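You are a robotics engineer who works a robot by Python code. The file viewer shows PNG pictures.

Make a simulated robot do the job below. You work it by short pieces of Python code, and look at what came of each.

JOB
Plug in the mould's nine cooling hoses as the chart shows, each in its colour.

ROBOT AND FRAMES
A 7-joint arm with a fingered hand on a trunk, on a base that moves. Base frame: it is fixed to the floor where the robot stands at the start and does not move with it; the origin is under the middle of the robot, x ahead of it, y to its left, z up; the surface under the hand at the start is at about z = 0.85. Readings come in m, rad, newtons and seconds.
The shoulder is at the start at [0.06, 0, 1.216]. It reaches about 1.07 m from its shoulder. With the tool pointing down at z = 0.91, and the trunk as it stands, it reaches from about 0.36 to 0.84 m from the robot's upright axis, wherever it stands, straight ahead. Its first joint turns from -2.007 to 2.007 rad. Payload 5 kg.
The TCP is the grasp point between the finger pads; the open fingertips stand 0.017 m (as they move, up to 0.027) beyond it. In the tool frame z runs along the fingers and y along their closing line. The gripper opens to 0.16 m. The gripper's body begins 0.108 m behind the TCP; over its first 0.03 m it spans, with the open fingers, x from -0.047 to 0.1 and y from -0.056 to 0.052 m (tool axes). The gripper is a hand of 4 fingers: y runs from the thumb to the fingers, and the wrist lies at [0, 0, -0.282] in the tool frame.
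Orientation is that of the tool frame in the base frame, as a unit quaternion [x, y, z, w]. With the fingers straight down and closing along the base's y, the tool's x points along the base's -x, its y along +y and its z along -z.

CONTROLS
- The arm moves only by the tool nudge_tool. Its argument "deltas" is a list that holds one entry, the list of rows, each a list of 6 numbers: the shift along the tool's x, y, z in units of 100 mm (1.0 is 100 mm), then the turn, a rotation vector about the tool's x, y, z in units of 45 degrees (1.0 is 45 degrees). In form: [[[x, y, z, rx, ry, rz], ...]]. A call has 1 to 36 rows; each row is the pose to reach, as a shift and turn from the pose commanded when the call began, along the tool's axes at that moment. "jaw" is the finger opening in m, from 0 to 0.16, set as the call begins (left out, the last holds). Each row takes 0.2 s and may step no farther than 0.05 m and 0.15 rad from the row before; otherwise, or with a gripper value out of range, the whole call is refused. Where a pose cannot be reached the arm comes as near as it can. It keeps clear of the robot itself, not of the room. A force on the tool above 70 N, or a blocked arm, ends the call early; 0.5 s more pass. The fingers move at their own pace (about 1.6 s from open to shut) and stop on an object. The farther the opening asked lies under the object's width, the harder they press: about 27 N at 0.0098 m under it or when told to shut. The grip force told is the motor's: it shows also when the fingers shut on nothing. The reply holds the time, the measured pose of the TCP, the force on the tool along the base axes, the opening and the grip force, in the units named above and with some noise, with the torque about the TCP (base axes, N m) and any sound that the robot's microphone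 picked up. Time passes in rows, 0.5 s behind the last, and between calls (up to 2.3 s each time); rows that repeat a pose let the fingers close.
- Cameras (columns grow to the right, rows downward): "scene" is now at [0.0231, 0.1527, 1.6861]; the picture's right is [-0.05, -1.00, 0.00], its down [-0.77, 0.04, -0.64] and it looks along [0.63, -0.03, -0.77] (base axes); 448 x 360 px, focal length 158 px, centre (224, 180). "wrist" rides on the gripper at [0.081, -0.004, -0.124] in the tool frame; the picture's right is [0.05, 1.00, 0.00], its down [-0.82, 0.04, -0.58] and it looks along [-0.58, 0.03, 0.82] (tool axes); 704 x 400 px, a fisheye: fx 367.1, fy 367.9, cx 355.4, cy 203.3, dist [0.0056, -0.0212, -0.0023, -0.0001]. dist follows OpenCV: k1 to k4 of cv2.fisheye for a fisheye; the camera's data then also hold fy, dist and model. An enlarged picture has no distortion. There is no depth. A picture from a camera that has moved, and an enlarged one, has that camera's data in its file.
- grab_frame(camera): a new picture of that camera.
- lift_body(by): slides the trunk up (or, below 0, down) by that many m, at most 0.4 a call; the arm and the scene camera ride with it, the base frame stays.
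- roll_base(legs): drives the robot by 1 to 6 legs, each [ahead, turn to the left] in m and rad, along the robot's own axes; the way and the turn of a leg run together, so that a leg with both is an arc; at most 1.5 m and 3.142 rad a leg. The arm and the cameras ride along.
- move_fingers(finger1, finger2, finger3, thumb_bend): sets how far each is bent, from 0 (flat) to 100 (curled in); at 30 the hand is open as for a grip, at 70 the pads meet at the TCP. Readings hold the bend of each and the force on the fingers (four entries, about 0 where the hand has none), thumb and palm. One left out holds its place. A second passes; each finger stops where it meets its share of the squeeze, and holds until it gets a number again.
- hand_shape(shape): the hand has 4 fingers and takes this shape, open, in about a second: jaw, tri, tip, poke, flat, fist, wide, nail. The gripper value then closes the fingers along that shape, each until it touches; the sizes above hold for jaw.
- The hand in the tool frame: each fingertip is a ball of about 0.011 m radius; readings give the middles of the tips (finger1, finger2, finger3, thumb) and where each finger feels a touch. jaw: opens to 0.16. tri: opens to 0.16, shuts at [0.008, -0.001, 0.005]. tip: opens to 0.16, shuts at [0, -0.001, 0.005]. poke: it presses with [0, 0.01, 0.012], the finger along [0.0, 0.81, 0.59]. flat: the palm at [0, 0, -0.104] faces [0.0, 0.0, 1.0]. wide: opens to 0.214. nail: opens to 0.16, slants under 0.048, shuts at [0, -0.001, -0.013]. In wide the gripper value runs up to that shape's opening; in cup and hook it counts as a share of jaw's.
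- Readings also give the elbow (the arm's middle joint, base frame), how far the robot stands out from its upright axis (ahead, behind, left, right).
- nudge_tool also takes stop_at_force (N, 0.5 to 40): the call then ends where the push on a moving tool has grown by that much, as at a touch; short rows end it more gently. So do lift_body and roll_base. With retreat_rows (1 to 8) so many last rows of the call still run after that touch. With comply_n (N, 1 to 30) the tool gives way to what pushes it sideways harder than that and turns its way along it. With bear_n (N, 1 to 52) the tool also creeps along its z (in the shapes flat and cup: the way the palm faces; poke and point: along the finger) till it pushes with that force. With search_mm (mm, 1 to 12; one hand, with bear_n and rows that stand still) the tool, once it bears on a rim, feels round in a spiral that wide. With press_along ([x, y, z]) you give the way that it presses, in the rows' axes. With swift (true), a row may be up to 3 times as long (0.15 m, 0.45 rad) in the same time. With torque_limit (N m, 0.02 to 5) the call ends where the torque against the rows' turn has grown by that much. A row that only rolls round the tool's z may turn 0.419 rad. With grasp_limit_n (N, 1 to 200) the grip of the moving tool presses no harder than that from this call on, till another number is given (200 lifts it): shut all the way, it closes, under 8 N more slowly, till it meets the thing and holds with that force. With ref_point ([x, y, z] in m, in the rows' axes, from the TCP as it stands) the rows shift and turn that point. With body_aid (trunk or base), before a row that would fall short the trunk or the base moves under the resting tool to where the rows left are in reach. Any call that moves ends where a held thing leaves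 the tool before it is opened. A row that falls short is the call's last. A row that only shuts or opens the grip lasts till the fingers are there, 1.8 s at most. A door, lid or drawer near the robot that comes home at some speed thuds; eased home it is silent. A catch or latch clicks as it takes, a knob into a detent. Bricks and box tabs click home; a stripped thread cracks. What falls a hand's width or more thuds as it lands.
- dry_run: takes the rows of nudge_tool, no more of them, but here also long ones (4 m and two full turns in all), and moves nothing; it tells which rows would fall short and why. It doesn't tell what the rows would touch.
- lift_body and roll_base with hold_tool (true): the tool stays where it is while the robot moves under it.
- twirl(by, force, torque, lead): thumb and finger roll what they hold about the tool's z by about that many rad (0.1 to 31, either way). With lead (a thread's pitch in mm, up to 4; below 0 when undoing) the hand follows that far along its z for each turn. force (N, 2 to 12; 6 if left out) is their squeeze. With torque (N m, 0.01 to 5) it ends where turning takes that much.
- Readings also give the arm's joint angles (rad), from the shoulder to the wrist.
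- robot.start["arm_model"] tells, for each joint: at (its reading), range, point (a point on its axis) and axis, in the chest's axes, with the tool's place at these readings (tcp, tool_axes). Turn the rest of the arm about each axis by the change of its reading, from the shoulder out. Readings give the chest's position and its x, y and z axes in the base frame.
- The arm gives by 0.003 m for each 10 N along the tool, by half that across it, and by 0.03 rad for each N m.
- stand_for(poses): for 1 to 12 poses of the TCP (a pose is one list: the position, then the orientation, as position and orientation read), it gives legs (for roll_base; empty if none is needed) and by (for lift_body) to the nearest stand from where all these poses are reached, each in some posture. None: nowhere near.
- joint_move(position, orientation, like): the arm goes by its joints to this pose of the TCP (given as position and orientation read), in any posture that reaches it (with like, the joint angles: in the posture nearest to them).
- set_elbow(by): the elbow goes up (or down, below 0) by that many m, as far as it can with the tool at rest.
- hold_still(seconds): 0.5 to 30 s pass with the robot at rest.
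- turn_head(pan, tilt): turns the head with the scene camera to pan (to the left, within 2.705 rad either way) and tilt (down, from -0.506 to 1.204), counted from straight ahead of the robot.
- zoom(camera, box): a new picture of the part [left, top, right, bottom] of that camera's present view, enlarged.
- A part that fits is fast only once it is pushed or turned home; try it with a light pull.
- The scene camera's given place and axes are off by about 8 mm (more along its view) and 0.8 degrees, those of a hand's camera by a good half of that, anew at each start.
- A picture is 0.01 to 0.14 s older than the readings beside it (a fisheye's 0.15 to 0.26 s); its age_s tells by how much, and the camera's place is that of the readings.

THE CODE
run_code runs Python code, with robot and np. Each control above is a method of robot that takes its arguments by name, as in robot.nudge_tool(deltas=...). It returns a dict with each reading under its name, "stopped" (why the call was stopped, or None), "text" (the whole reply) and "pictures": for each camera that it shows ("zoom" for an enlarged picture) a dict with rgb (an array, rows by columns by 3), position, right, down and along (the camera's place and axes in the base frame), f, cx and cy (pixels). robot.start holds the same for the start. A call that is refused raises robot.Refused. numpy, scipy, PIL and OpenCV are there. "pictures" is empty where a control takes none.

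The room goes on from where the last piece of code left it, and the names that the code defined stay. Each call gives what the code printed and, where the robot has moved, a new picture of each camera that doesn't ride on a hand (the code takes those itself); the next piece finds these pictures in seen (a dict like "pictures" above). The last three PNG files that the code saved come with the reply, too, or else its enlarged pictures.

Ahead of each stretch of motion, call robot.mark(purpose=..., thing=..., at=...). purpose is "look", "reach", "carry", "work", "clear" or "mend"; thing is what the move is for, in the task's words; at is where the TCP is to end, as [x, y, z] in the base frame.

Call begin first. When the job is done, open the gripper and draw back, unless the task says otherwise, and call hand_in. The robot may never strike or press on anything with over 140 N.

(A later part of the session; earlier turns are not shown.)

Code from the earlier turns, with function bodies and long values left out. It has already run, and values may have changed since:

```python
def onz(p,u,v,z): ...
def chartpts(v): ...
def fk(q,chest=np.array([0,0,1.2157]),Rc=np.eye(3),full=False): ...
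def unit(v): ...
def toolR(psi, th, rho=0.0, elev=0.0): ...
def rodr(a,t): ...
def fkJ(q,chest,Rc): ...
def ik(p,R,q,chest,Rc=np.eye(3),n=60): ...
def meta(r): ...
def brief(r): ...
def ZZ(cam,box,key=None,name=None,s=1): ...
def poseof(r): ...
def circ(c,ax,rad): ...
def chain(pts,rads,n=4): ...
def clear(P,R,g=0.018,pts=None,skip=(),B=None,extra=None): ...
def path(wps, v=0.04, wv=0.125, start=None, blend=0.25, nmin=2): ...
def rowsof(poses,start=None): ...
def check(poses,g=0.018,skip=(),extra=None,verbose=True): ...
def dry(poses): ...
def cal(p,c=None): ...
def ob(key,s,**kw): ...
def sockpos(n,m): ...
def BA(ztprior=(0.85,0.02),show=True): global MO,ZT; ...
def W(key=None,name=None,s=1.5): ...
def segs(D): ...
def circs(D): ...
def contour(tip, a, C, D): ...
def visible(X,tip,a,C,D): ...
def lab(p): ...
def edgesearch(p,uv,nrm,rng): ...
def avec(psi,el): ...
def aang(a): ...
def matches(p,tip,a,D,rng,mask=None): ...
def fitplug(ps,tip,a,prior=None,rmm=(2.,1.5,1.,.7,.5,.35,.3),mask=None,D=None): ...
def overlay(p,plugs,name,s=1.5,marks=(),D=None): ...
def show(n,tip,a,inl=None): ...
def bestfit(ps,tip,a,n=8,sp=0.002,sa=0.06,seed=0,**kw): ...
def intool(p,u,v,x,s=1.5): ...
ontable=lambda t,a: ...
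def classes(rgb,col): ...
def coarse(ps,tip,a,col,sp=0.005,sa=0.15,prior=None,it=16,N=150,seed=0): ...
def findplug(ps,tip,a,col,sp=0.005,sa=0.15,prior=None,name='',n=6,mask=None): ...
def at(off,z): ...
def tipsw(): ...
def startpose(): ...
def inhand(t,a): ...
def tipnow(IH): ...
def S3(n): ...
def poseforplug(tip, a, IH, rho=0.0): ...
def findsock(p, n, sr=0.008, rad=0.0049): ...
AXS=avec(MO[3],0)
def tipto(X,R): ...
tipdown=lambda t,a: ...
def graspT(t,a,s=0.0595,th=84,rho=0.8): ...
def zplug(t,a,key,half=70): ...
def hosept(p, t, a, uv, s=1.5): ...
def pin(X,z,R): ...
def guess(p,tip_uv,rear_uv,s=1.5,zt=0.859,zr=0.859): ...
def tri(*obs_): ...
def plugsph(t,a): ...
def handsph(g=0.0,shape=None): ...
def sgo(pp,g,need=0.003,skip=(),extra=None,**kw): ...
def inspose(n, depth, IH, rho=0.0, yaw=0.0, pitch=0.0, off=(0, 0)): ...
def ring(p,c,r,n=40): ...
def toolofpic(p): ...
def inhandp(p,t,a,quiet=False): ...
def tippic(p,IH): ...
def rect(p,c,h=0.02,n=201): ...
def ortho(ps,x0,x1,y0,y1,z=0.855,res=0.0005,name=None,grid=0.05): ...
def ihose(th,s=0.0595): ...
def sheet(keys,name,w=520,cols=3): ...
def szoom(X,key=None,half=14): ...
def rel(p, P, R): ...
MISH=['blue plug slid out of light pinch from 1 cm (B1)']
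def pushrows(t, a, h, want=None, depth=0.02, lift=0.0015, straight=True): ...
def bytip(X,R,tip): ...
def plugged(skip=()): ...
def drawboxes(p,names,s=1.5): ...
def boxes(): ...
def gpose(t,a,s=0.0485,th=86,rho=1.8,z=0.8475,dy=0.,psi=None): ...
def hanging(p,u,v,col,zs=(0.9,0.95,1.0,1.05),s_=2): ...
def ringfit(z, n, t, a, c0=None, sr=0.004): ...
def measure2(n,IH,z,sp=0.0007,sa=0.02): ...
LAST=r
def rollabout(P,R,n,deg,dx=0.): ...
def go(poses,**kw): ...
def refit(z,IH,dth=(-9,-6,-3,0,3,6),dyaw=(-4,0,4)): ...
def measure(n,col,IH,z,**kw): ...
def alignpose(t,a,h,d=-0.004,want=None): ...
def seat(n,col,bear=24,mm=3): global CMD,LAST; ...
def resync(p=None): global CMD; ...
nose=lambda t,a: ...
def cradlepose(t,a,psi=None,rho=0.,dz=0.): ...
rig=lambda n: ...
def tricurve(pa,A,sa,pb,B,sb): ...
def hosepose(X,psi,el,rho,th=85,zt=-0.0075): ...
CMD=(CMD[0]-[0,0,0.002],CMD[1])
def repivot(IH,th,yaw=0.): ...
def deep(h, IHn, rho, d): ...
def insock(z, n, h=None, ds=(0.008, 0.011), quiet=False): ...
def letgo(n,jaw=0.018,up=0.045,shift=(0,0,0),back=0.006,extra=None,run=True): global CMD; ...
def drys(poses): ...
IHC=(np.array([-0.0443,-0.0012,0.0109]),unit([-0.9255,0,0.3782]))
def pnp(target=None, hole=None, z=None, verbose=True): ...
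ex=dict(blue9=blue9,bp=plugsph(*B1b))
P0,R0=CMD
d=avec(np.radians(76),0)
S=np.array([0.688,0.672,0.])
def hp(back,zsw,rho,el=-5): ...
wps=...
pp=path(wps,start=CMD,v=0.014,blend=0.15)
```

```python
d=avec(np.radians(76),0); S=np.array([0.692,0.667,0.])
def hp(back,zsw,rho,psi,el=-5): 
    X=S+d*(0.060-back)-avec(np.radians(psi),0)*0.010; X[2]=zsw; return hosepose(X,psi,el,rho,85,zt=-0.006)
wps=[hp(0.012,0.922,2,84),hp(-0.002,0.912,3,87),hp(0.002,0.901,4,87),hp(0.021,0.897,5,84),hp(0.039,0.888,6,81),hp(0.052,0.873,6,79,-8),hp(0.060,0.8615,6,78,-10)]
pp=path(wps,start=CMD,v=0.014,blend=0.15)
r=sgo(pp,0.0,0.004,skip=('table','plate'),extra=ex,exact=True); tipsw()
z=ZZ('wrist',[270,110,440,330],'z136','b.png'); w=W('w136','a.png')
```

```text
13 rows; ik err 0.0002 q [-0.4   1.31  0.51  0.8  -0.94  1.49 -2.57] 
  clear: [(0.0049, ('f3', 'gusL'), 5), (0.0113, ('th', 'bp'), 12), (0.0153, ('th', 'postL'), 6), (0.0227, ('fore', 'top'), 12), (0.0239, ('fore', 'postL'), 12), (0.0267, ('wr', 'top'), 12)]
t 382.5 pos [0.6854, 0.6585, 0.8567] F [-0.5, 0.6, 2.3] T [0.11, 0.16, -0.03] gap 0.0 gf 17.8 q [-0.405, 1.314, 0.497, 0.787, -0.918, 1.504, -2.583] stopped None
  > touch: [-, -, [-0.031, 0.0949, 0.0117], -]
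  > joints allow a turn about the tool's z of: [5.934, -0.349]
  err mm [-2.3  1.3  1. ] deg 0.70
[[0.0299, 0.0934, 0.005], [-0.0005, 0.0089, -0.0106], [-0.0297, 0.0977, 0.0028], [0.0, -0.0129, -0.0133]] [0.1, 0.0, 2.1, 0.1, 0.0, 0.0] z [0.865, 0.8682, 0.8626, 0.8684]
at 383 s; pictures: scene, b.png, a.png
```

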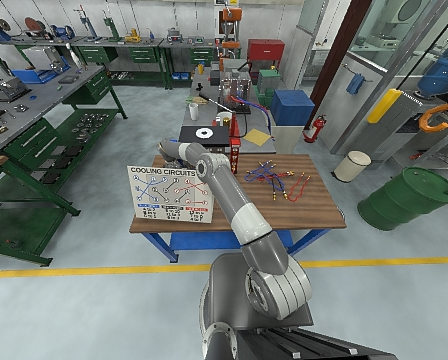

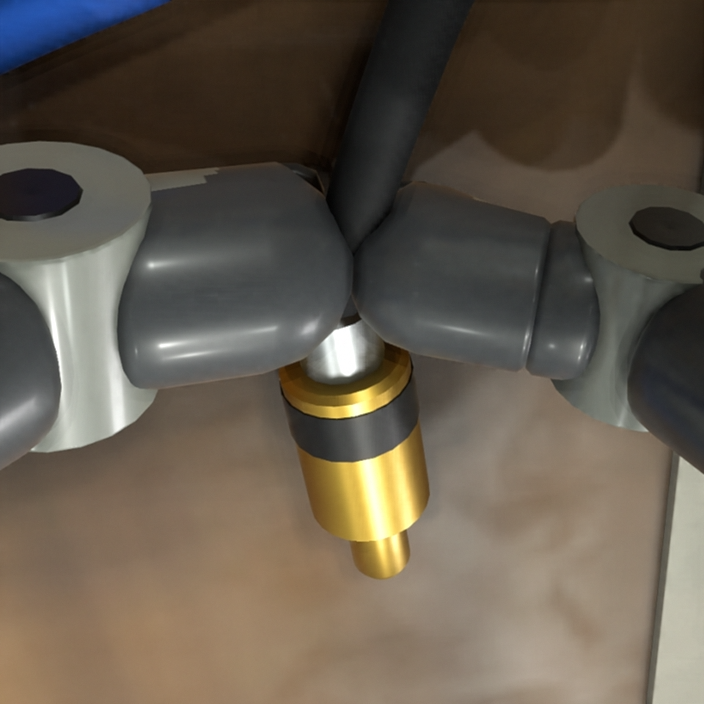

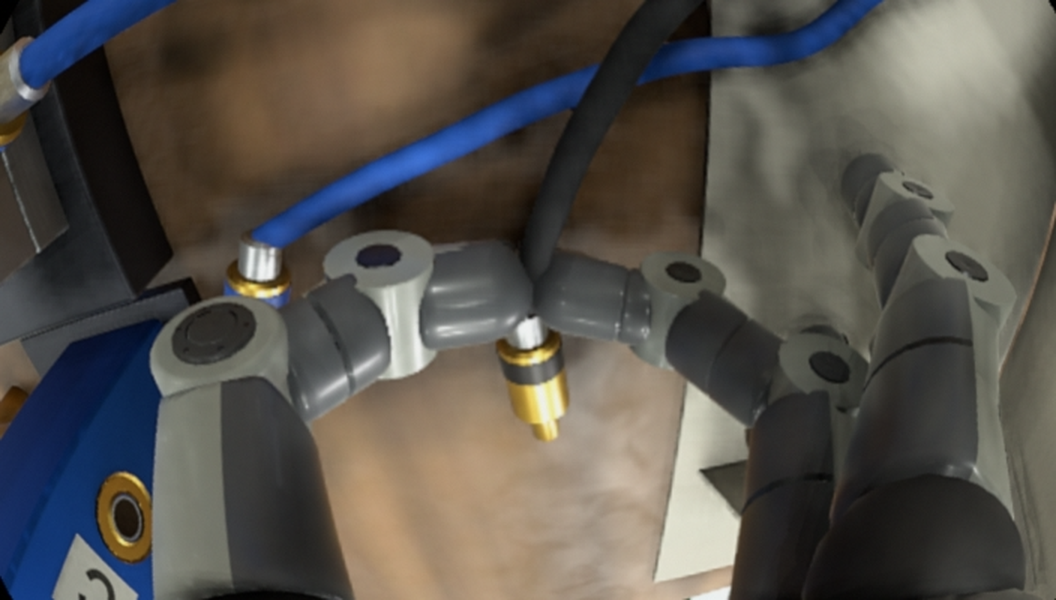

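```python
t0,a0=guess(w,(546,438),(527,318))
t,a=findplug([z],t0,a0,'black',0.005,0.15,name='K2b'); inhandp(z,t,a); ZLAST=z
al=unit([a[0],a[1],0]); tl=t.copy(); tl[2]=0.859
P,R=cradlepose(tl,al,76,4.5); P,R=rel(z,P,R); P[2]=0.8525; print(P)
robot.mark(purpose='reach',thing='ferrule of the free black plug',at=[float(x) for x in P])
pp=[CMD]+path([(P,R)],start=CMD,v=0.01,wv=0.11)
r=sgo(pp,0.02,-0.002,skip=('table',),extra=ex,jaw=0.02,exact=True); tipsw()
z=ZZ('wrist',[270,110,440,330],'z137','b.png'); w=W('w137','a.png')
```

```text
len 0.04655043779851879
K2b tip [0.6899 0.7203 0.8564] psi 89.4 el -3.6 inl (94, 394)
  in hand: s 0.0618 off [-0.0007 -0.0034  0.0083] theta 89.9 yaw 11.7 tip [-0.0612  0.0076 -0.0045]
[0.6928 0.6738 0.8525]
7 rows; ik err 0.0000 q [-0.06  1.2   0.73  1.31 -0.73  0.74 -2.33] 
  clear: [(0.0009, ('th', 'bp'), 6), (0.0012, ('f1', 'plate'), 6), (0.0126, ('f2', 'plate'), 6), (0.0171, ('f3', 'plate'), 0), (0.0198, ('th', 'mbase'), 6), (0.0204, ('fore', 'top'), 1)]
t 385.1 pos [0.6906, 0.6755, 0.8529] F [0.5, -0.8, -1.1] T [0.03, 0.02, -0.05] gap 0.021 gf 0.0 q [-0.049, 1.21, 0.756, 1.311, -0.763, 0.757, -2.314] stopped None
  > joints allow a turn about the tool's z of: [6.283, -0.873]
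  err mm [-2.2  1.7  0.4] deg 0.36
[[0.0299, 0.1238, -0.0135], [0.0002, 0.0205, -0.0113], [-0.0301, 0.1236, -0.0151], [-0.0004, -0.0232, -0.0142]] [0.0, 0.0, 0.1, 0.0, 0.1, 0.1] z [0.8644, 0.865, 0.8882, 0.8643]
at 385 s; pictures: scene, b.png, a.png
```

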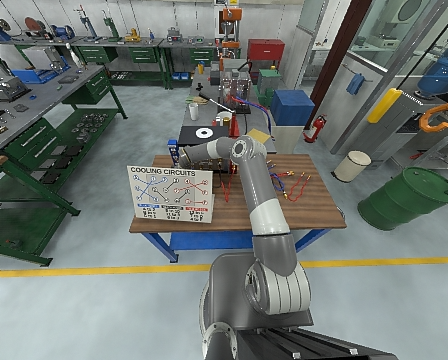

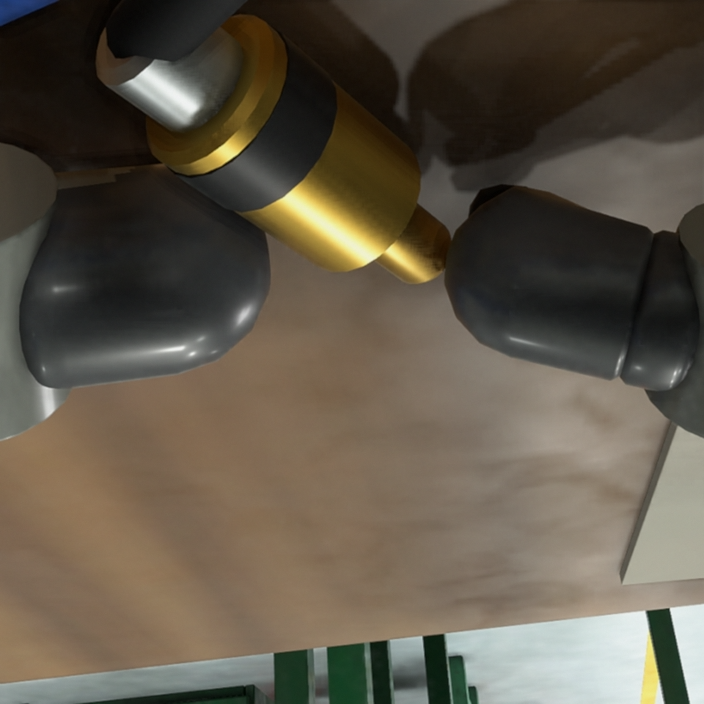

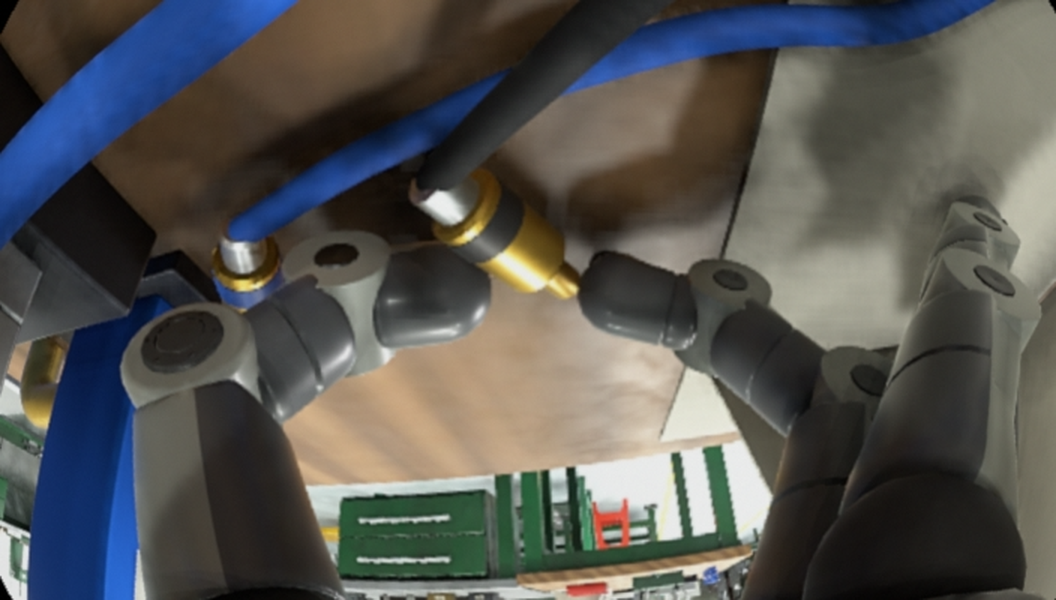

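```python
MISH.append('black plug (K2 free end) pulled back 4 cm along the bench by its hose when I opened to regrip')
z=ZZ('wrist',[250,70,420,240],'z138','b.png'); w=W('w138','a.png')
q=cal(w); tp=onz(q,572/1.5,286/1.5,0.855); print(tp)
res=[]
for zr in(0.865,0.875,0.885):
    rr=onz(q,428/1.5,190/1.5,zr); print(zr,np.linalg.norm(tp-rr))
    try: res.append(findplug([z],tp,unit(tp-rr),'black',0.004,0.15,name='K2b'))
    except Exception as e: print(e)
overlay(z,res,'b.png',1)
```

```text
[0.681  0.6835 0.855 ]
0.865 0.059567164687287226
K2b tip [0.6812 0.6788 0.858 ] psi 115.9 el 0.2 inl (92, 377)
0.875 0.069472528418886
K2b tip [0.6812 0.6788 0.858 ] psi 115.9 el 0.2 inl (92, 361)
0.885 0.08072168102969078
K2b tip [0.687  0.6599 0.8577] psi 99.8 el -41.6 inl (16, 188)
at 385 s; pictures: a.png, b.png
```

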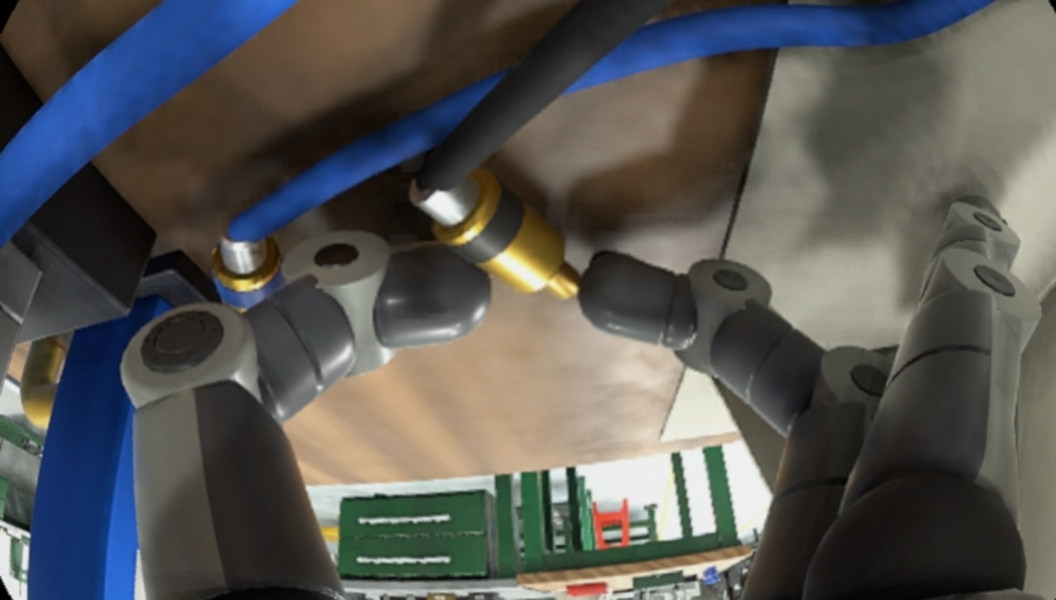

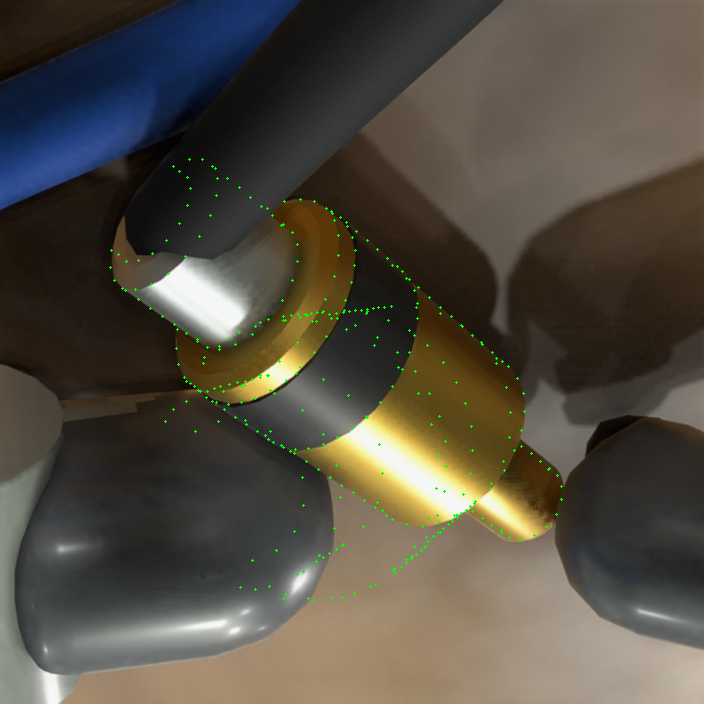

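```python
t,a=res[0]; ZLAST=z
X=np.array([0.6955,0.6235,0.863]); P,R=hosepose(X,74,-5,1.5,85); P,R=rel(z,P,R); P[2]=0.8553
P0,R0=CMD
robot.mark(purpose='mend',thing='free end of the black hose',at=[float(x) for x in P])
pp=path([(P0+[0,0,0.022],R0),((P0+P)/2+[0,0,0.032],toolR(75,80,2)),(P+[0,0,0.022],R),(P,R)],start=CMD,v=0.02,blend=0.15)
r=sgo(pp,0.021,0.0005,skip=('table','bp'),extra=ex,exact=True); tipsw()
z=ZZ('wrist',[270,110,440,330],'z139','b.png'); w=W('w139','a.png')
t,a=findplug([z],t,a,'black',0.004,0.1,prior=ontable,name='K2b'); inhandp(z,t,a); print(np.round(toolofpic(z)[1].T@(t-a*0.052-toolofpic(z)[0]),4))
```

```text
7 rows; ik err 0.0001 q [-0.27  1.19  0.54  1.09 -0.9   1.2  -2.36] 
  clear: [(0.0033, ('th', 'p9'), 5), (0.0088, ('th', 'blue9'), 5), (0.0098, ('f1', 'plate'), 0), (0.0099, ('f3', 'plate'), 6), (0.0163, ('th', 'mould'), 5), (0.0194, ('f2', 'plate'), 6)]
t 386.9 pos [0.6946, 0.6233, 0.856] F [-0.4, 0.0, 1.1] T [0.0, -0.02, -0.01] gap 0.0211 gf 0.1 q [-0.267, 1.185, 0.543, 1.1, -0.899, 1.196, -2.354] stopped None
  > joints allow a turn about the tool's z of: [6.283, -0.698]
  err mm [-2.6  0.5  0.7] deg 0.30
[[0.0299, 0.1238, -0.0135], [0.0002, 0.0205, -0.0113], [-0.0301, 0.1236, -0.0151], [-0.0004, -0.0232, -0.0142]] [0.0, 0.1, 0.0, 0.0, 0.1, 0.0] z [0.8732, 0.8679, 0.8748, 0.8695]
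K2b tip [0.6832 0.678  0.8586] psi 116.1 el 0.2 inl (110, 483)
  in hand: s 0.0558 off [-0.0079 -0.0091  0.0109] theta 88.6 yaw 42.1 tip [-0.0494  0.0268 -0.0011]
[-0.0108 -0.008  -0.002 ]
at 387 s; pictures: scene, b.png, a.png
```

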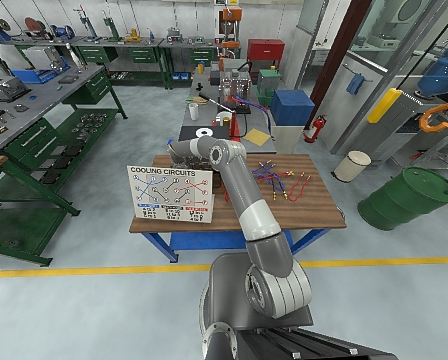

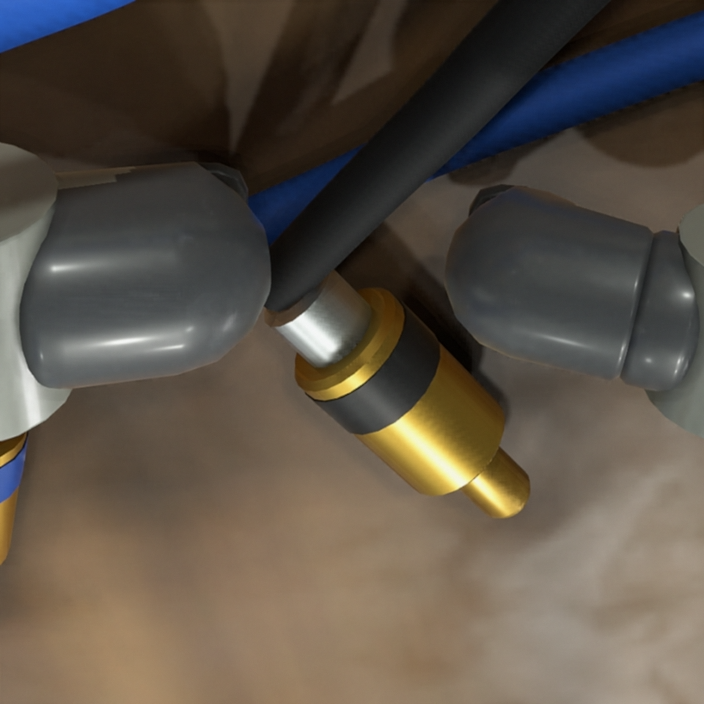

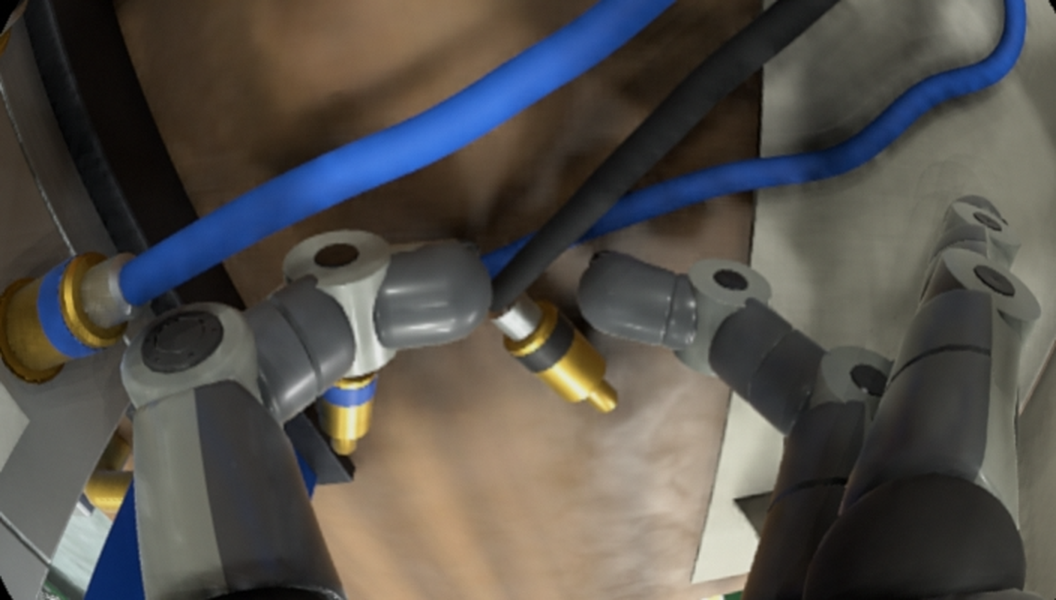

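```python
P0,R0=CMD; Pg=P0+[0.0005,0,-0.0005]
r=go([(Pg,R0)]*6,jaw=0.0,exact=True); tipsw()
d=avec(np.radians(72),0); S=np.array([0.692,0.663,0.])
wps=[(Pg+[0,0.004,0.03],R0),hp(0.045,0.920,2,80),hp(0.012,0.922,2,84),hp(-0.002,0.912,3,87),hp(0.002,0.901,4,87),hp(0.021,0.897,5,83),hp(0.039,0.888,6,79),hp(0.052,0.873,7,76,-3),hp(0.060,0.8612,7,74,0)]
pp=[CMD]+path(wps,start=CMD,v=0.018,blend=0.15)
robot.mark(purpose='carry',thing='free black plug: lay it out clear of the blue hose',at=[float(x) for x in pp[-1][0]])
if LAST['opening']<0.004:
    r=sgo(pp,0.0,0.002,skip=('table','plate','bp'),extra=ex,exact=True); tipsw()
z=ZZ('wrist',[270,110,440,330],'z140','b.png'); w=W('w140','a.png')
```

```text
t 389.2 pos [0.6922, 0.6253, 0.8561] F [-0.9, 0.5, 5.2] T [0.17, 0.47, -0.03] gap 0.0 gf 26.6 q [-0.265, 1.189, 0.548, 1.093, -0.894, 1.208, -2.368] stopped None
  > mean force: [-0.43, 0.16, 2.77]
  > touch: [[0.0296, 0.1071, 0.0076], -, [-0.0301, 0.1057, 0.0074], -]
  > joints allow a turn about the tool's z of: [6.283, -0.698]
  err mm [-5.5  2.5  1.3] deg 0.84
[[0.0297, 0.108, -0.0006], [-0.0002, 0.0065, -0.0124], [-0.0295, 0.1064, -0.0012], [0.0002, -0.0135, -0.0148]] [1.5, 0.0, 3.1, 0.0, 0.0, 0.0] z [0.861, 0.8688, 0.8617, 0.8703]
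Traceback (most recent call last):
  File "code216", line 7, in <module>
    if LAST['opening']<0.004:
       ~~~~^^^^^^^^^^^
KeyError: 'opening'
at 389 s; pictures: scene
```

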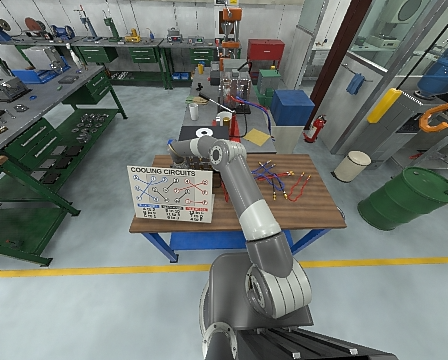

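```python
print(list(LAST.keys()))
z=ZZ('wrist',[270,110,440,330],'z140','b.png')
```

```text
['stopped', 'text', 'time', 'position', 'orientation', 'force', 'mean force', 'wrist_torque', 'finger_gap', 'grasp_force', 'shape', 'bend', 'finger forces', 'fingertips', 'touch', 'joint angles', 'elbow', "joints allow a turn about the tool's z of", 'trunk travel left (down, up)', 'robot x, y, heading', 'stands out', 'chest position', 'chest axes', 'head pan, tilt', 'pictures']
at 389 s; pictures: b.png
```

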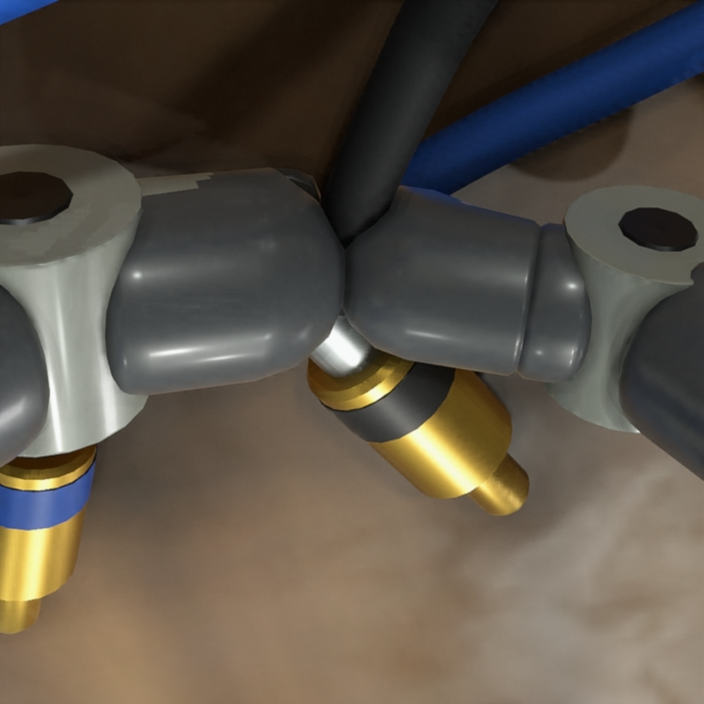

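```python
pp=path(wps[:3],start=CMD,v=0.02,blend=0.2)
r=sgo(pp,0.0,0.002,skip=('table','plate','bp'),extra=ex,exact=True); tipsw()
w=W('w140','a.png')
```

```text
8 rows; ik err 0.0002 q [-0.43  1.26  0.54  0.74 -0.95  1.5  -2.66] 
  clear: [(0.0085, ('th', 'p9'), 0), (0.0106, ('th', 'blue9'), 0), (0.0142, ('th', 'postL'), 7), (0.0171, ('f3', 'gusL'), 7), (0.0229, ('th', 'mould'), 0), (0.0303, ('fore', 'top'), 0)]
t 391.3 pos [0.7028, 0.699, 0.9157] F [-0.1, -0.1, -0.2] T [-0.01, -0.04, -0.06] gap 0.0 gf 27.4 q [-0.429, 1.246, 0.539, 0.768, -0.944, 1.482, -2.646] stopped None
  > touch: [-, -, -, [-0.007, -0.005, -0.0022]]
  > joints allow a turn about the tool's z of: [5.934, -0.349]
  err mm [-1.3  0.1 -0.4] deg 0.11
[[0.0304, 0.0937, 0.0053], [0.0002, 0.007, -0.0122], [-0.0305, 0.094, 0.0046], [0.0003, -0.0136, -0.0136]] [0.0, 0.0, 0.1, 0.0, 1.9, 0.1] z [0.9136, 0.9281, 0.9142, 0.9288]
at 392 s; pictures: scene, a.png
```

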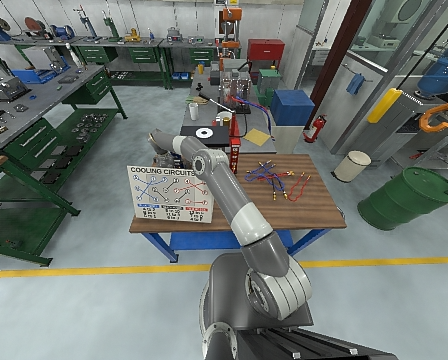

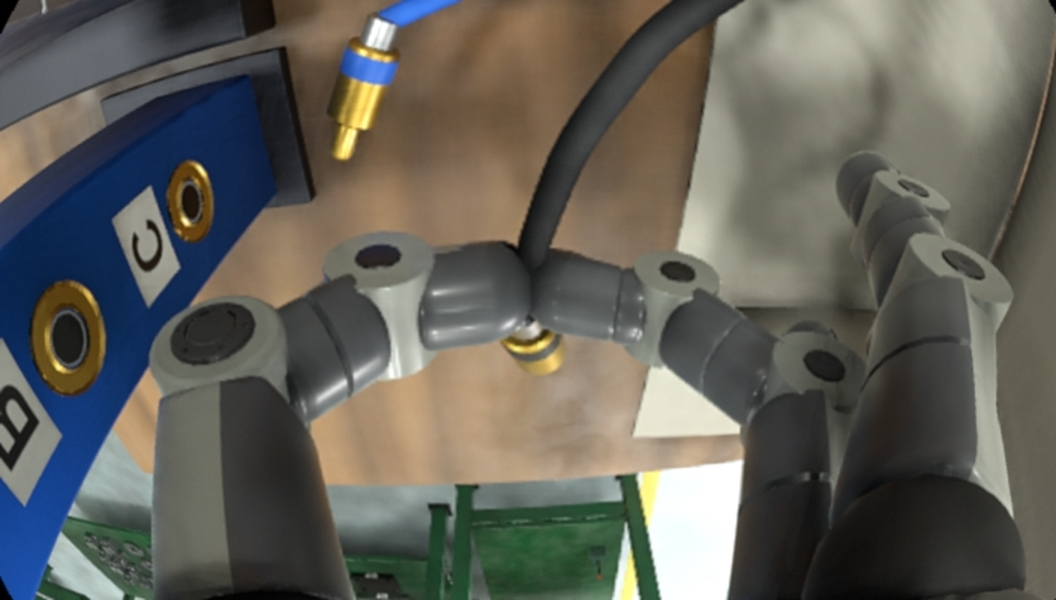

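```python
wps=[hp(0.028,0.897,5,81),hp(0.048,0.875,7,77,-2),hp(0.058,0.8615,7,74,2)]
pp=path(wps,start=CMD,v=0.016,blend=0.15)
r=sgo(pp,0.0,0.002,skip=('table','plate','bp'),extra=ex,exact=True); tipsw()
z=ZZ('wrist',[270,110,440,330],'z141','b.png'); w=W('w141','a.png')
t,a=findplug([z],S+d*0.052+[0,0,0.859],d,'black',0.008,0.25,name='K2b'); inhandp(z,t,a); print(np.round(toolofpic(z)[1].T@(t-a*0.052-toolofpic(z)[0]),4))
```

```text
7 rows; ik err 0.0001 q [-0.22  1.23  0.62  1.07 -0.81  1.15 -2.41] 
  clear: [(0.0149, ('th', 'postL'), 0), (0.0188, ('fore', 'top'), 5), (0.0192, ('f3', 'gusL'), 0), (0.0229, ('wr', 'top'), 4), (0.0272, ('palm', 'postL'), 2), (0.0277, ('th', 'mbase'), 6)]
t 393.4 pos [0.6861, 0.6568, 0.8585] F [0.6, 0.1, 2.6] T [-0.01, 0.23, -0.11] gap 0.0 gf 27.1 q [-0.222, 1.22, 0.621, 1.079, -0.801, 1.157, -2.414] stopped None
  > touch: [[0.0309, 0.0939, 0.0136], -, -, -]
  > joints allow a turn about the tool's z of: [6.283, -0.698]
  err mm [-1.8  0.2  2.7] deg 0.57
[[0.0307, 0.0952, 0.0042], [0.0002, 0.007, -0.0122], [-0.0305, 0.094, 0.0046], [0.0003, -0.0136, -0.0136]] [2.3, 0.0, 0.0, 0.1, 0.2, 0.0] z [0.8631, 0.8714, 0.8701, 0.8701]
K2b tip [0.6944 0.6511 0.9077] psi 53.4 el 2.9 inl (10, 684)
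  in hand: s 0.0041 off [ 0.     -0.0018 -0.0388] theta 89.0 yaw -20.3 tip [-0.0039 -0.0047 -0.0518]
[ 0.0449  0.0133 -0.0526]
at 393 s; pictures: scene, b.png, a.png
```

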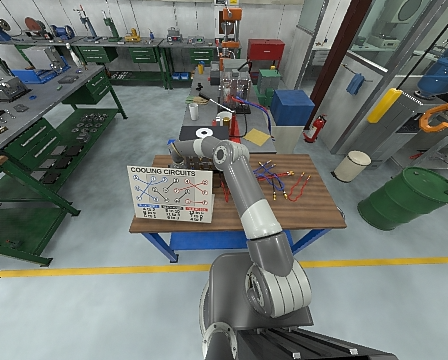

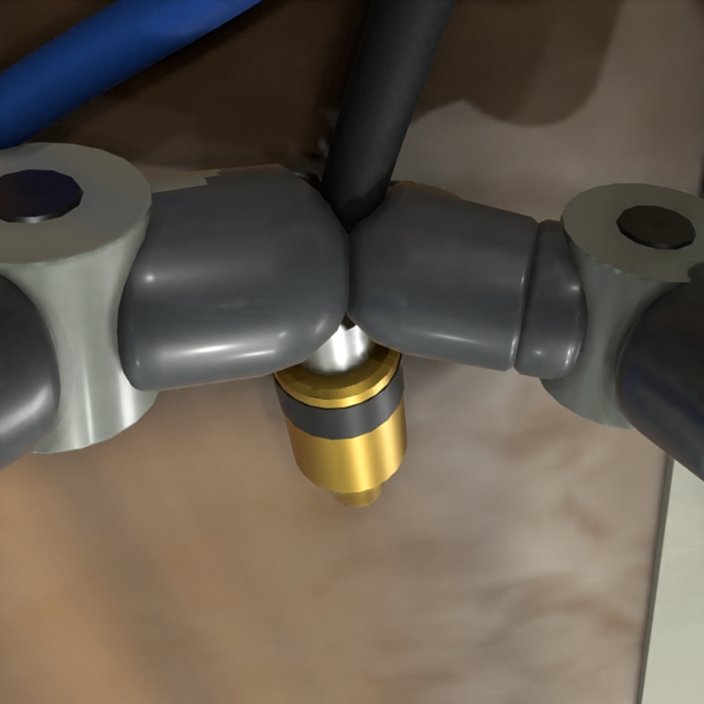

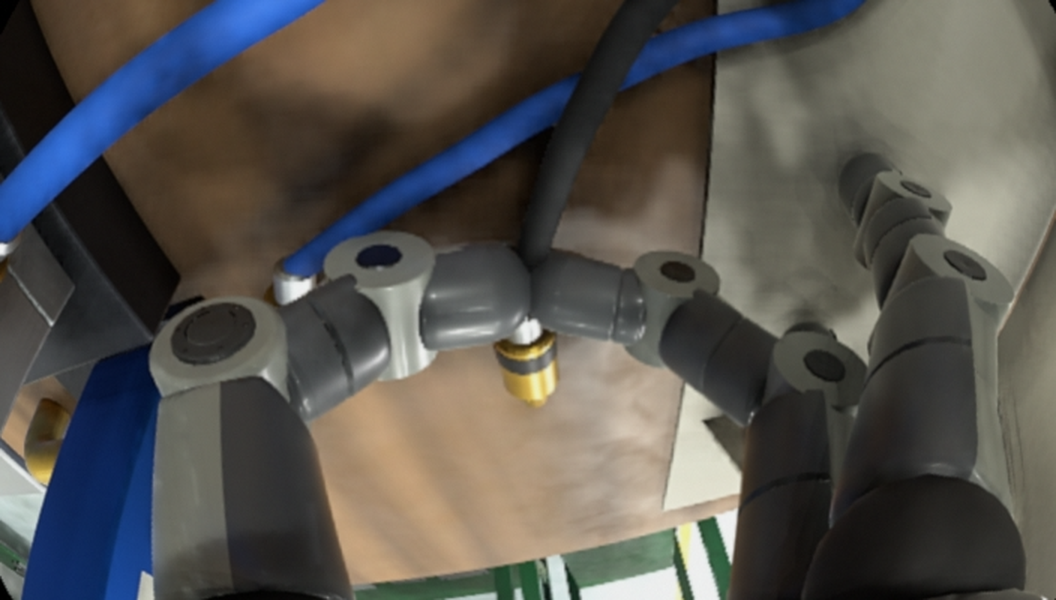

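```python
P0,R0=CMD
robot.mark(purpose='reach',thing='ferrule of the free black plug',at=[0.69,0.665,0.852])
r=go([(P0+[0,0,-0.004],R0)],exact=True,quiet=True)
d=avec(np.radians(75),0); sw=np.array(LAST['position'])+d*0.008; sw[2]=0.859
P,R=cradlepose(sw+d*0.052,d,74,5); P[2]=0.8520; P[0]+=0.002; print(P,CMD[0])
pp=[CMD]+path([(P,R)],start=CMD,v=0.01,wv=0.1)
r=sgo(pp,0.012,-0.003,skip=('table','plate','bp'),extra=ex,jaw=0.010,exact=True); tipsw()
z=ZZ('wrist',[280,150,430,330],'z142','b.png'); w=W('w142','a.png')
t,a,inl=refit(z,IHC); show('plug',t,a,inl); inhandp(z,t,a)
```

```text
[0.6892 0.6728 0.852 ] [0.6879 0.6566 0.8518]
6 rows; ik err 0.0001 q [-0.06  1.2   0.73  1.32 -0.72  0.72 -2.29] 
  clear: [(0.0176, ('fore', 'chart'), 5), (0.0184, ('fore', 'top'), 0), (0.0218, ('th', 'mbase'), 0), (0.0225, ('wr', 'top'), 0), (0.0272, ('cam', 'blue9'), 5), (0.0285, ('th', 'postL'), 0)]
t 397.4 pos [0.6877, 0.6729, 0.8525] F [-0.2, -0.4, 0.7] T [-0.01, 0.0, -0.02] gap 0.0097 gf 0.1 q [-0.056, 1.19, 0.73, 1.337, -0.719, 0.719, -2.283] stopped None
  > touch: [-, -, -, [0.004, -0.0173, -0.0017]]
  > joints allow a turn about the tool's z of: [6.283, -0.873]
  err mm [-1.5  0.1  0.5] deg 0.36
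[[0.0294, 0.1251, -0.0154], [0.0001, 0.0154, -0.0111], [-0.0299, 0.125, -0.0146], [-0.0003, -0.0185, -0.0127]] [0.1, 0.1, 0.1, 0.0, 1.6, 0.0] z [0.8672, 0.8641, 0.8889, 0.8626]
plug tip [0.706  0.721  0.8581] psi 69.8 el -2.5 inl 36
  in hand: s 0.0548 off [0.0018 0.0006 0.0041] theta 65.7 yaw -4.4 tip [-0.048  -0.0051  0.0136]
at 397 s; pictures: scene, b.png, a.png
```

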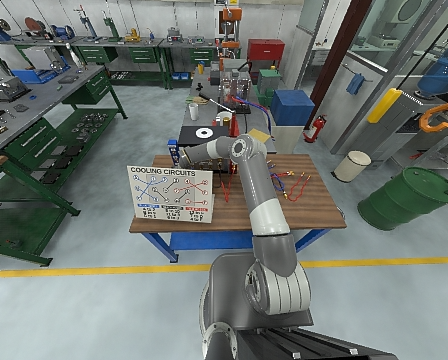

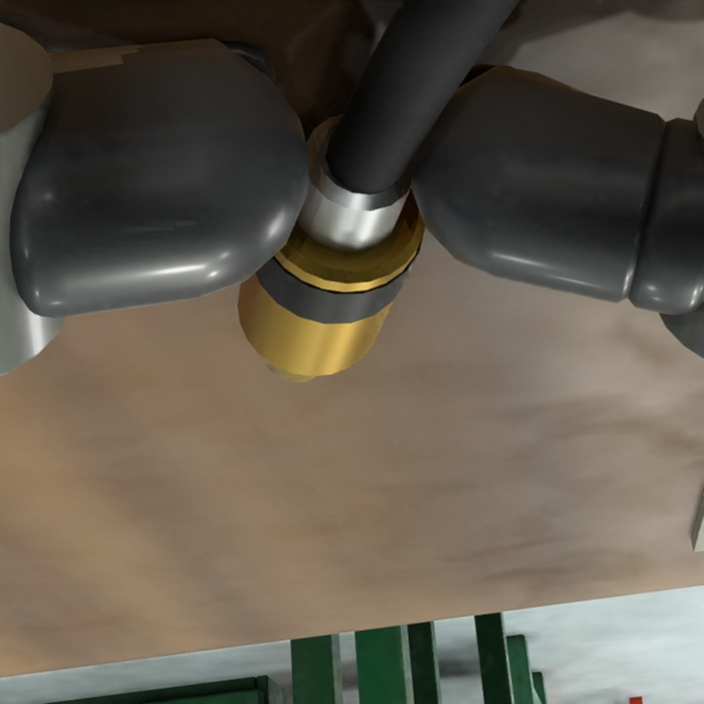

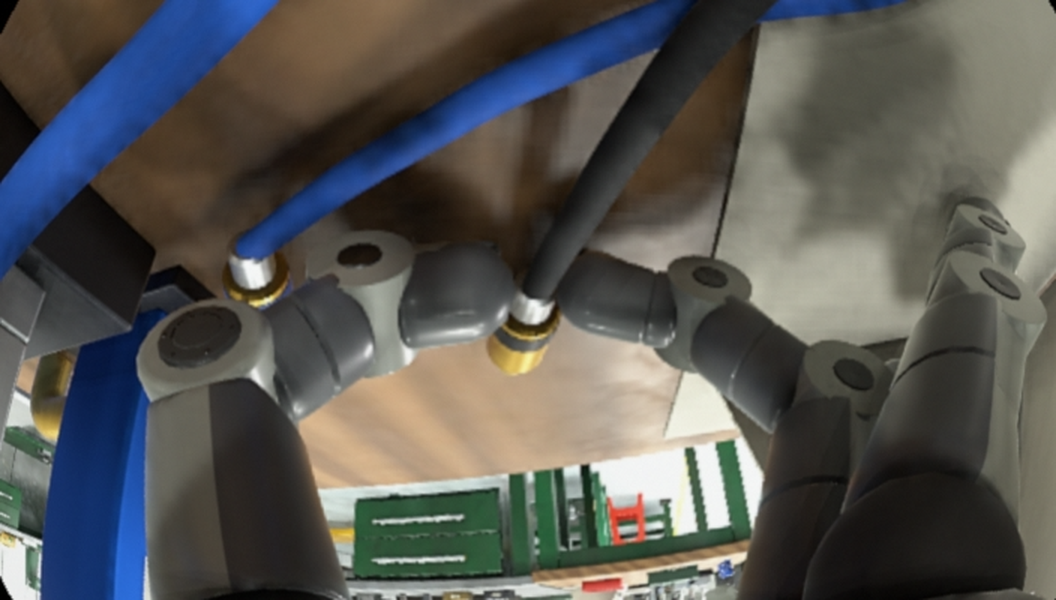

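```python
t,a=findplug([z],t,avec(np.radians(65),0),'black',0.003,0.1,prior=ontable,name='K2b'); inhandp(z,t,a); ZLAST=z
P,R=cradlepose(t,unit([a[0],a[1],0]),68,4.5); P,R=rel(z,P,R); P[2]=0.8520; print(P,CMD[0])
pp=[CMD]+path([(P,R)],start=CMD,v=0.005,wv=0.08)
r=sgo(pp,0.013,0.002,skip=('table','plate','bp'),extra=ex,jaw=0.0135,exact=True); tipsw()
z=ZZ('wrist',[280,150,430,330],'z143','b.png')
t,a=findplug([z],t,a,'black',0.003,0.1,prior=ontable,name='K2b'); inhandp(z,t,a)
```

```text
K2b tip [0.7069 0.7216 0.8576] psi 67.4 el -3.1 inl (74, 202)
  in hand: s 0.0557 off [0.0016 0.0023 0.0042] theta 65.3 yaw -6.9 tip [-0.0486 -0.0058  0.0143]
[0.6901 0.6786 0.852 ] [0.6892 0.6728 0.852 ]
4 rows; ik err 0.0001 q [-0.09  1.16  0.68  1.36 -0.71  0.65 -2.13] 
  clear: [(0.0081, ('fore', 'chart'), 3), (0.0138, ('f3', 'gusL'), 3), (0.0226, ('wr', 'chart'), 3), (0.0249, ('th', 'mbase'), 0), (0.0264, ('cam', 'blue9'), 3), (0.0292, ('palm', 'blue9'), 0)]
t 398.7 pos [0.6878, 0.6787, 0.8531] F [-0.2, -0.3, 0.1] T [0.01, 0.01, 0.0] gap 0.0144 gf 0.0 q [-0.089, 1.155, 0.681, 1.374, -0.702, 0.637, -2.122] stopped None
  > touch: [-, -, -, [0.0031, -0.0148, -0.0057]]
  > joints allow a turn about the tool's z of: [6.283, -1.047]
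  err mm [-2.3  0.1  1.1] deg 0.38
[[0.0294, 0.1251, -0.0154], [-0.0006, 0.0175, -0.0117], [-0.0299, 0.125, -0.0146], [-0.0001, -0.0207, -0.014]] [0.0, 0.4, 0.0, 0.0, 1.0, 0.1] z [0.8666, 0.8656, 0.8884, 0.8643]
K2b tip [0.702  0.715  0.8585] psi 66.6 el -2.3 inl (89, 309)
  in hand: s 0.0444 off [0.0021 0.0009 0.0046] theta 65.4 yaw -1.7 tip [-0.0382 -0.0019  0.01  ]
at 399 s; pictures: scene, b.png
```

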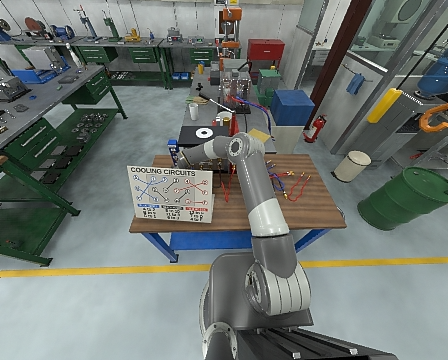

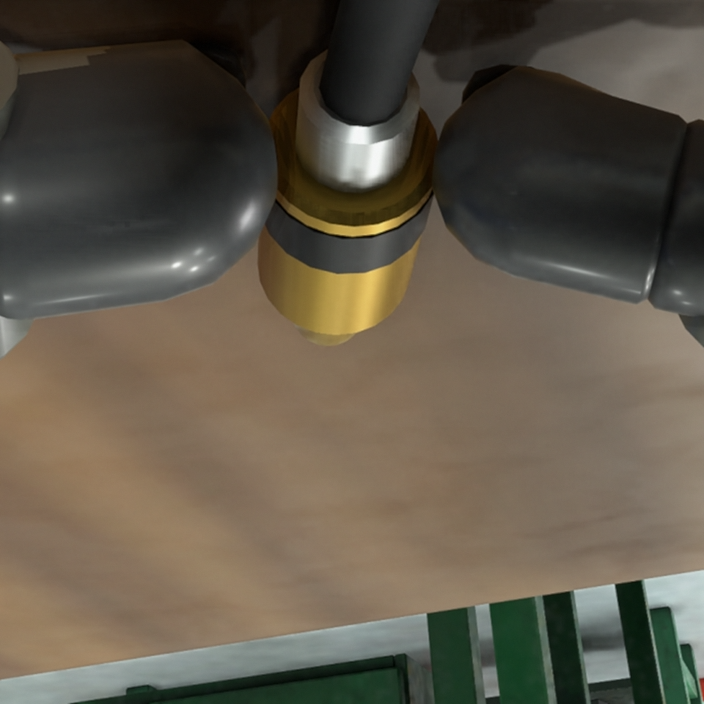

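```python
P0,R0=CMD; d=avec(np.radians(67),0)
r=go([(P0-d*0.003,R0),(P0-d*0.006,R0),(P0-d*0.008,R0),(P0-d*0.008,R0),(P0-d*0.008,R0)],jaw=0.002,exact=True); tipsw()
z=ZZ('wrist',[280,150,430,330],'z144','b.png')
t,a,inl=refit(z,IHC); show('plug',t,a,inl); inhandp(z,t,a); overlay(z,[(t,a)],'b.png',1)
```

```text
t 399.8 pos [0.6828, 0.6727, 0.8525] F [-0.9, 0.1, 3.4] T [0.03, 0.44, -0.08] gap 0.008 gf 26.6 q [-0.07, 1.148, 0.688, 1.393, -0.696, 0.637, -2.128] stopped None
  > mean force: [-1.09, 0.38, 2.9]
  > touch: [[0.0344, 0.1167, -0.0006], [-0.0054, 0.0086, -0.0042], -, [-0.0062, -0.0081, -0.0043]]
  > joints allow a turn about the tool's z of: [6.283, -1.047]
  err mm [-4.2  1.5  0.5] deg 0.91
[[0.0299, 0.1189, -0.0095], [-0.0005, 0.0138, -0.0122], [-0.0297, 0.1074, -0.0007], [0.0004, -0.0186, -0.0143]] [3.5, 21.0, 0.0, 0.1, 21.0, 0.0] z [0.8612, 0.8652, 0.8744, 0.8638]
plug tip [0.7005 0.7108 0.8588] psi 67.4 el -0.9 inl 60
  in hand: s 0.0469 off [0.0025 0.001  0.0058] theta 66.7 yaw -0.6 tip [-0.0406 -0.001   0.0114]
at 400 s; pictures: scene, b.png
```

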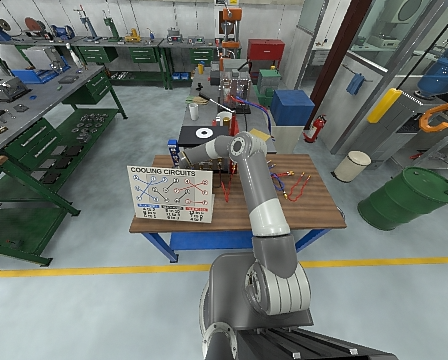

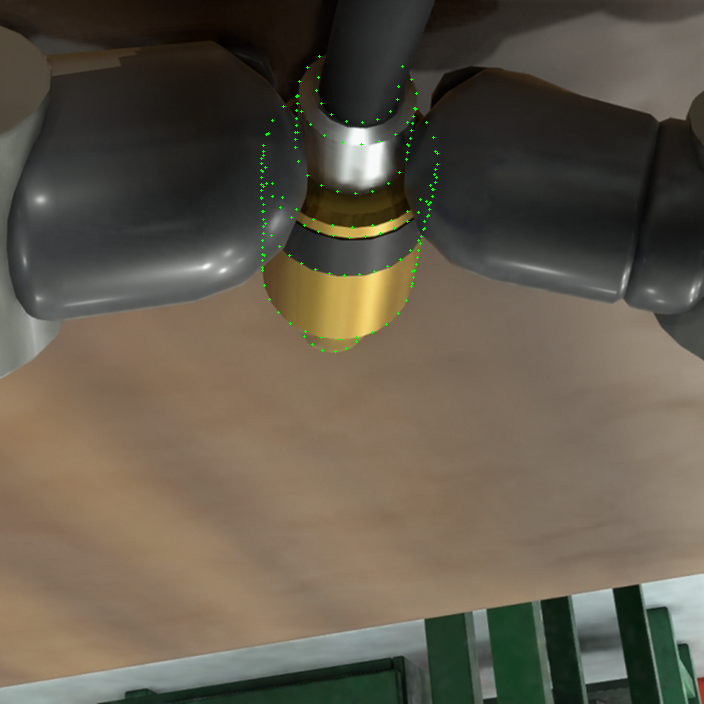

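```python
P0,R0=CMD
robot.mark(purpose='carry',thing='black plug to socket 5',at=[float(x) for x in S3('5')-AXS*0.032])
pp=path([(P0+[0.002,-0.004,0.04],R0)],start=CMD,v=0.015)
r=sgo(pp,0.002,0.002,skip=('table','plate','bp'),extra=ex,exact=True); tipsw()
z=ZZ('wrist',[280,150,430,330],'z145','b.png')
t,a,inl=refit(z,IHC); show('plug',t,a,inl); IH=inhandp(z,t,a); overlay(z,[(t,a)],'b.png',1); w=W('w145','a.png')
```

```text
5 rows; ik err 0.0001 q [-0.05  1.09  0.71  1.41 -0.69  0.69 -2.14] 
  clear: [(0.0087, ('fore', 'chart'), 0), (0.0208, ('wr', 'chart'), 0), (0.023, ('f3', 'gusL'), 0), (0.0272, ('th', 'blue9'), 0), (0.0288, ('th', 'p9'), 0), (0.0346, ('cam', 'blue9'), 0)]
t 401.1 pos [0.6865, 0.6675, 0.8921] F [-0.2, -0.4, -1.4] T [0.03, 0.0, -0.01] gap 0.0084 gf 12.5 q [-0.045, 1.079, 0.712, 1.426, -0.691, 0.677, -2.14] stopped None
  > touch: [-, [-0.0052, 0.0078, -0.0046], -, [-0.0042, -0.0088, -0.0066]]
  > joints allow a turn about the tool's z of: [6.283, -1.047]
  err mm [-2.5  0.3  0.1] deg 0.43
[[0.0294, 0.098, 0.0048], [-0.0005, 0.0138, -0.0122], [-0.0306, 0.1032, 0.0012], [0.0004, -0.0186, -0.0143]] [0.0, 10.7, 0.1, 0.0, 10.7, 0.0] z [0.8845, 0.9047, 0.9112, 0.9036]
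plug tip [0.701  0.7049 0.8941] psi 68.2 el -6.3 inl 31
  in hand: s 0.0464 off [0.0023 0.001  0.0043] theta 61.2 yaw -0.4 tip [-0.0383 -0.0008  0.0136]
at 401 s; pictures: scene, b.png, a.png
```

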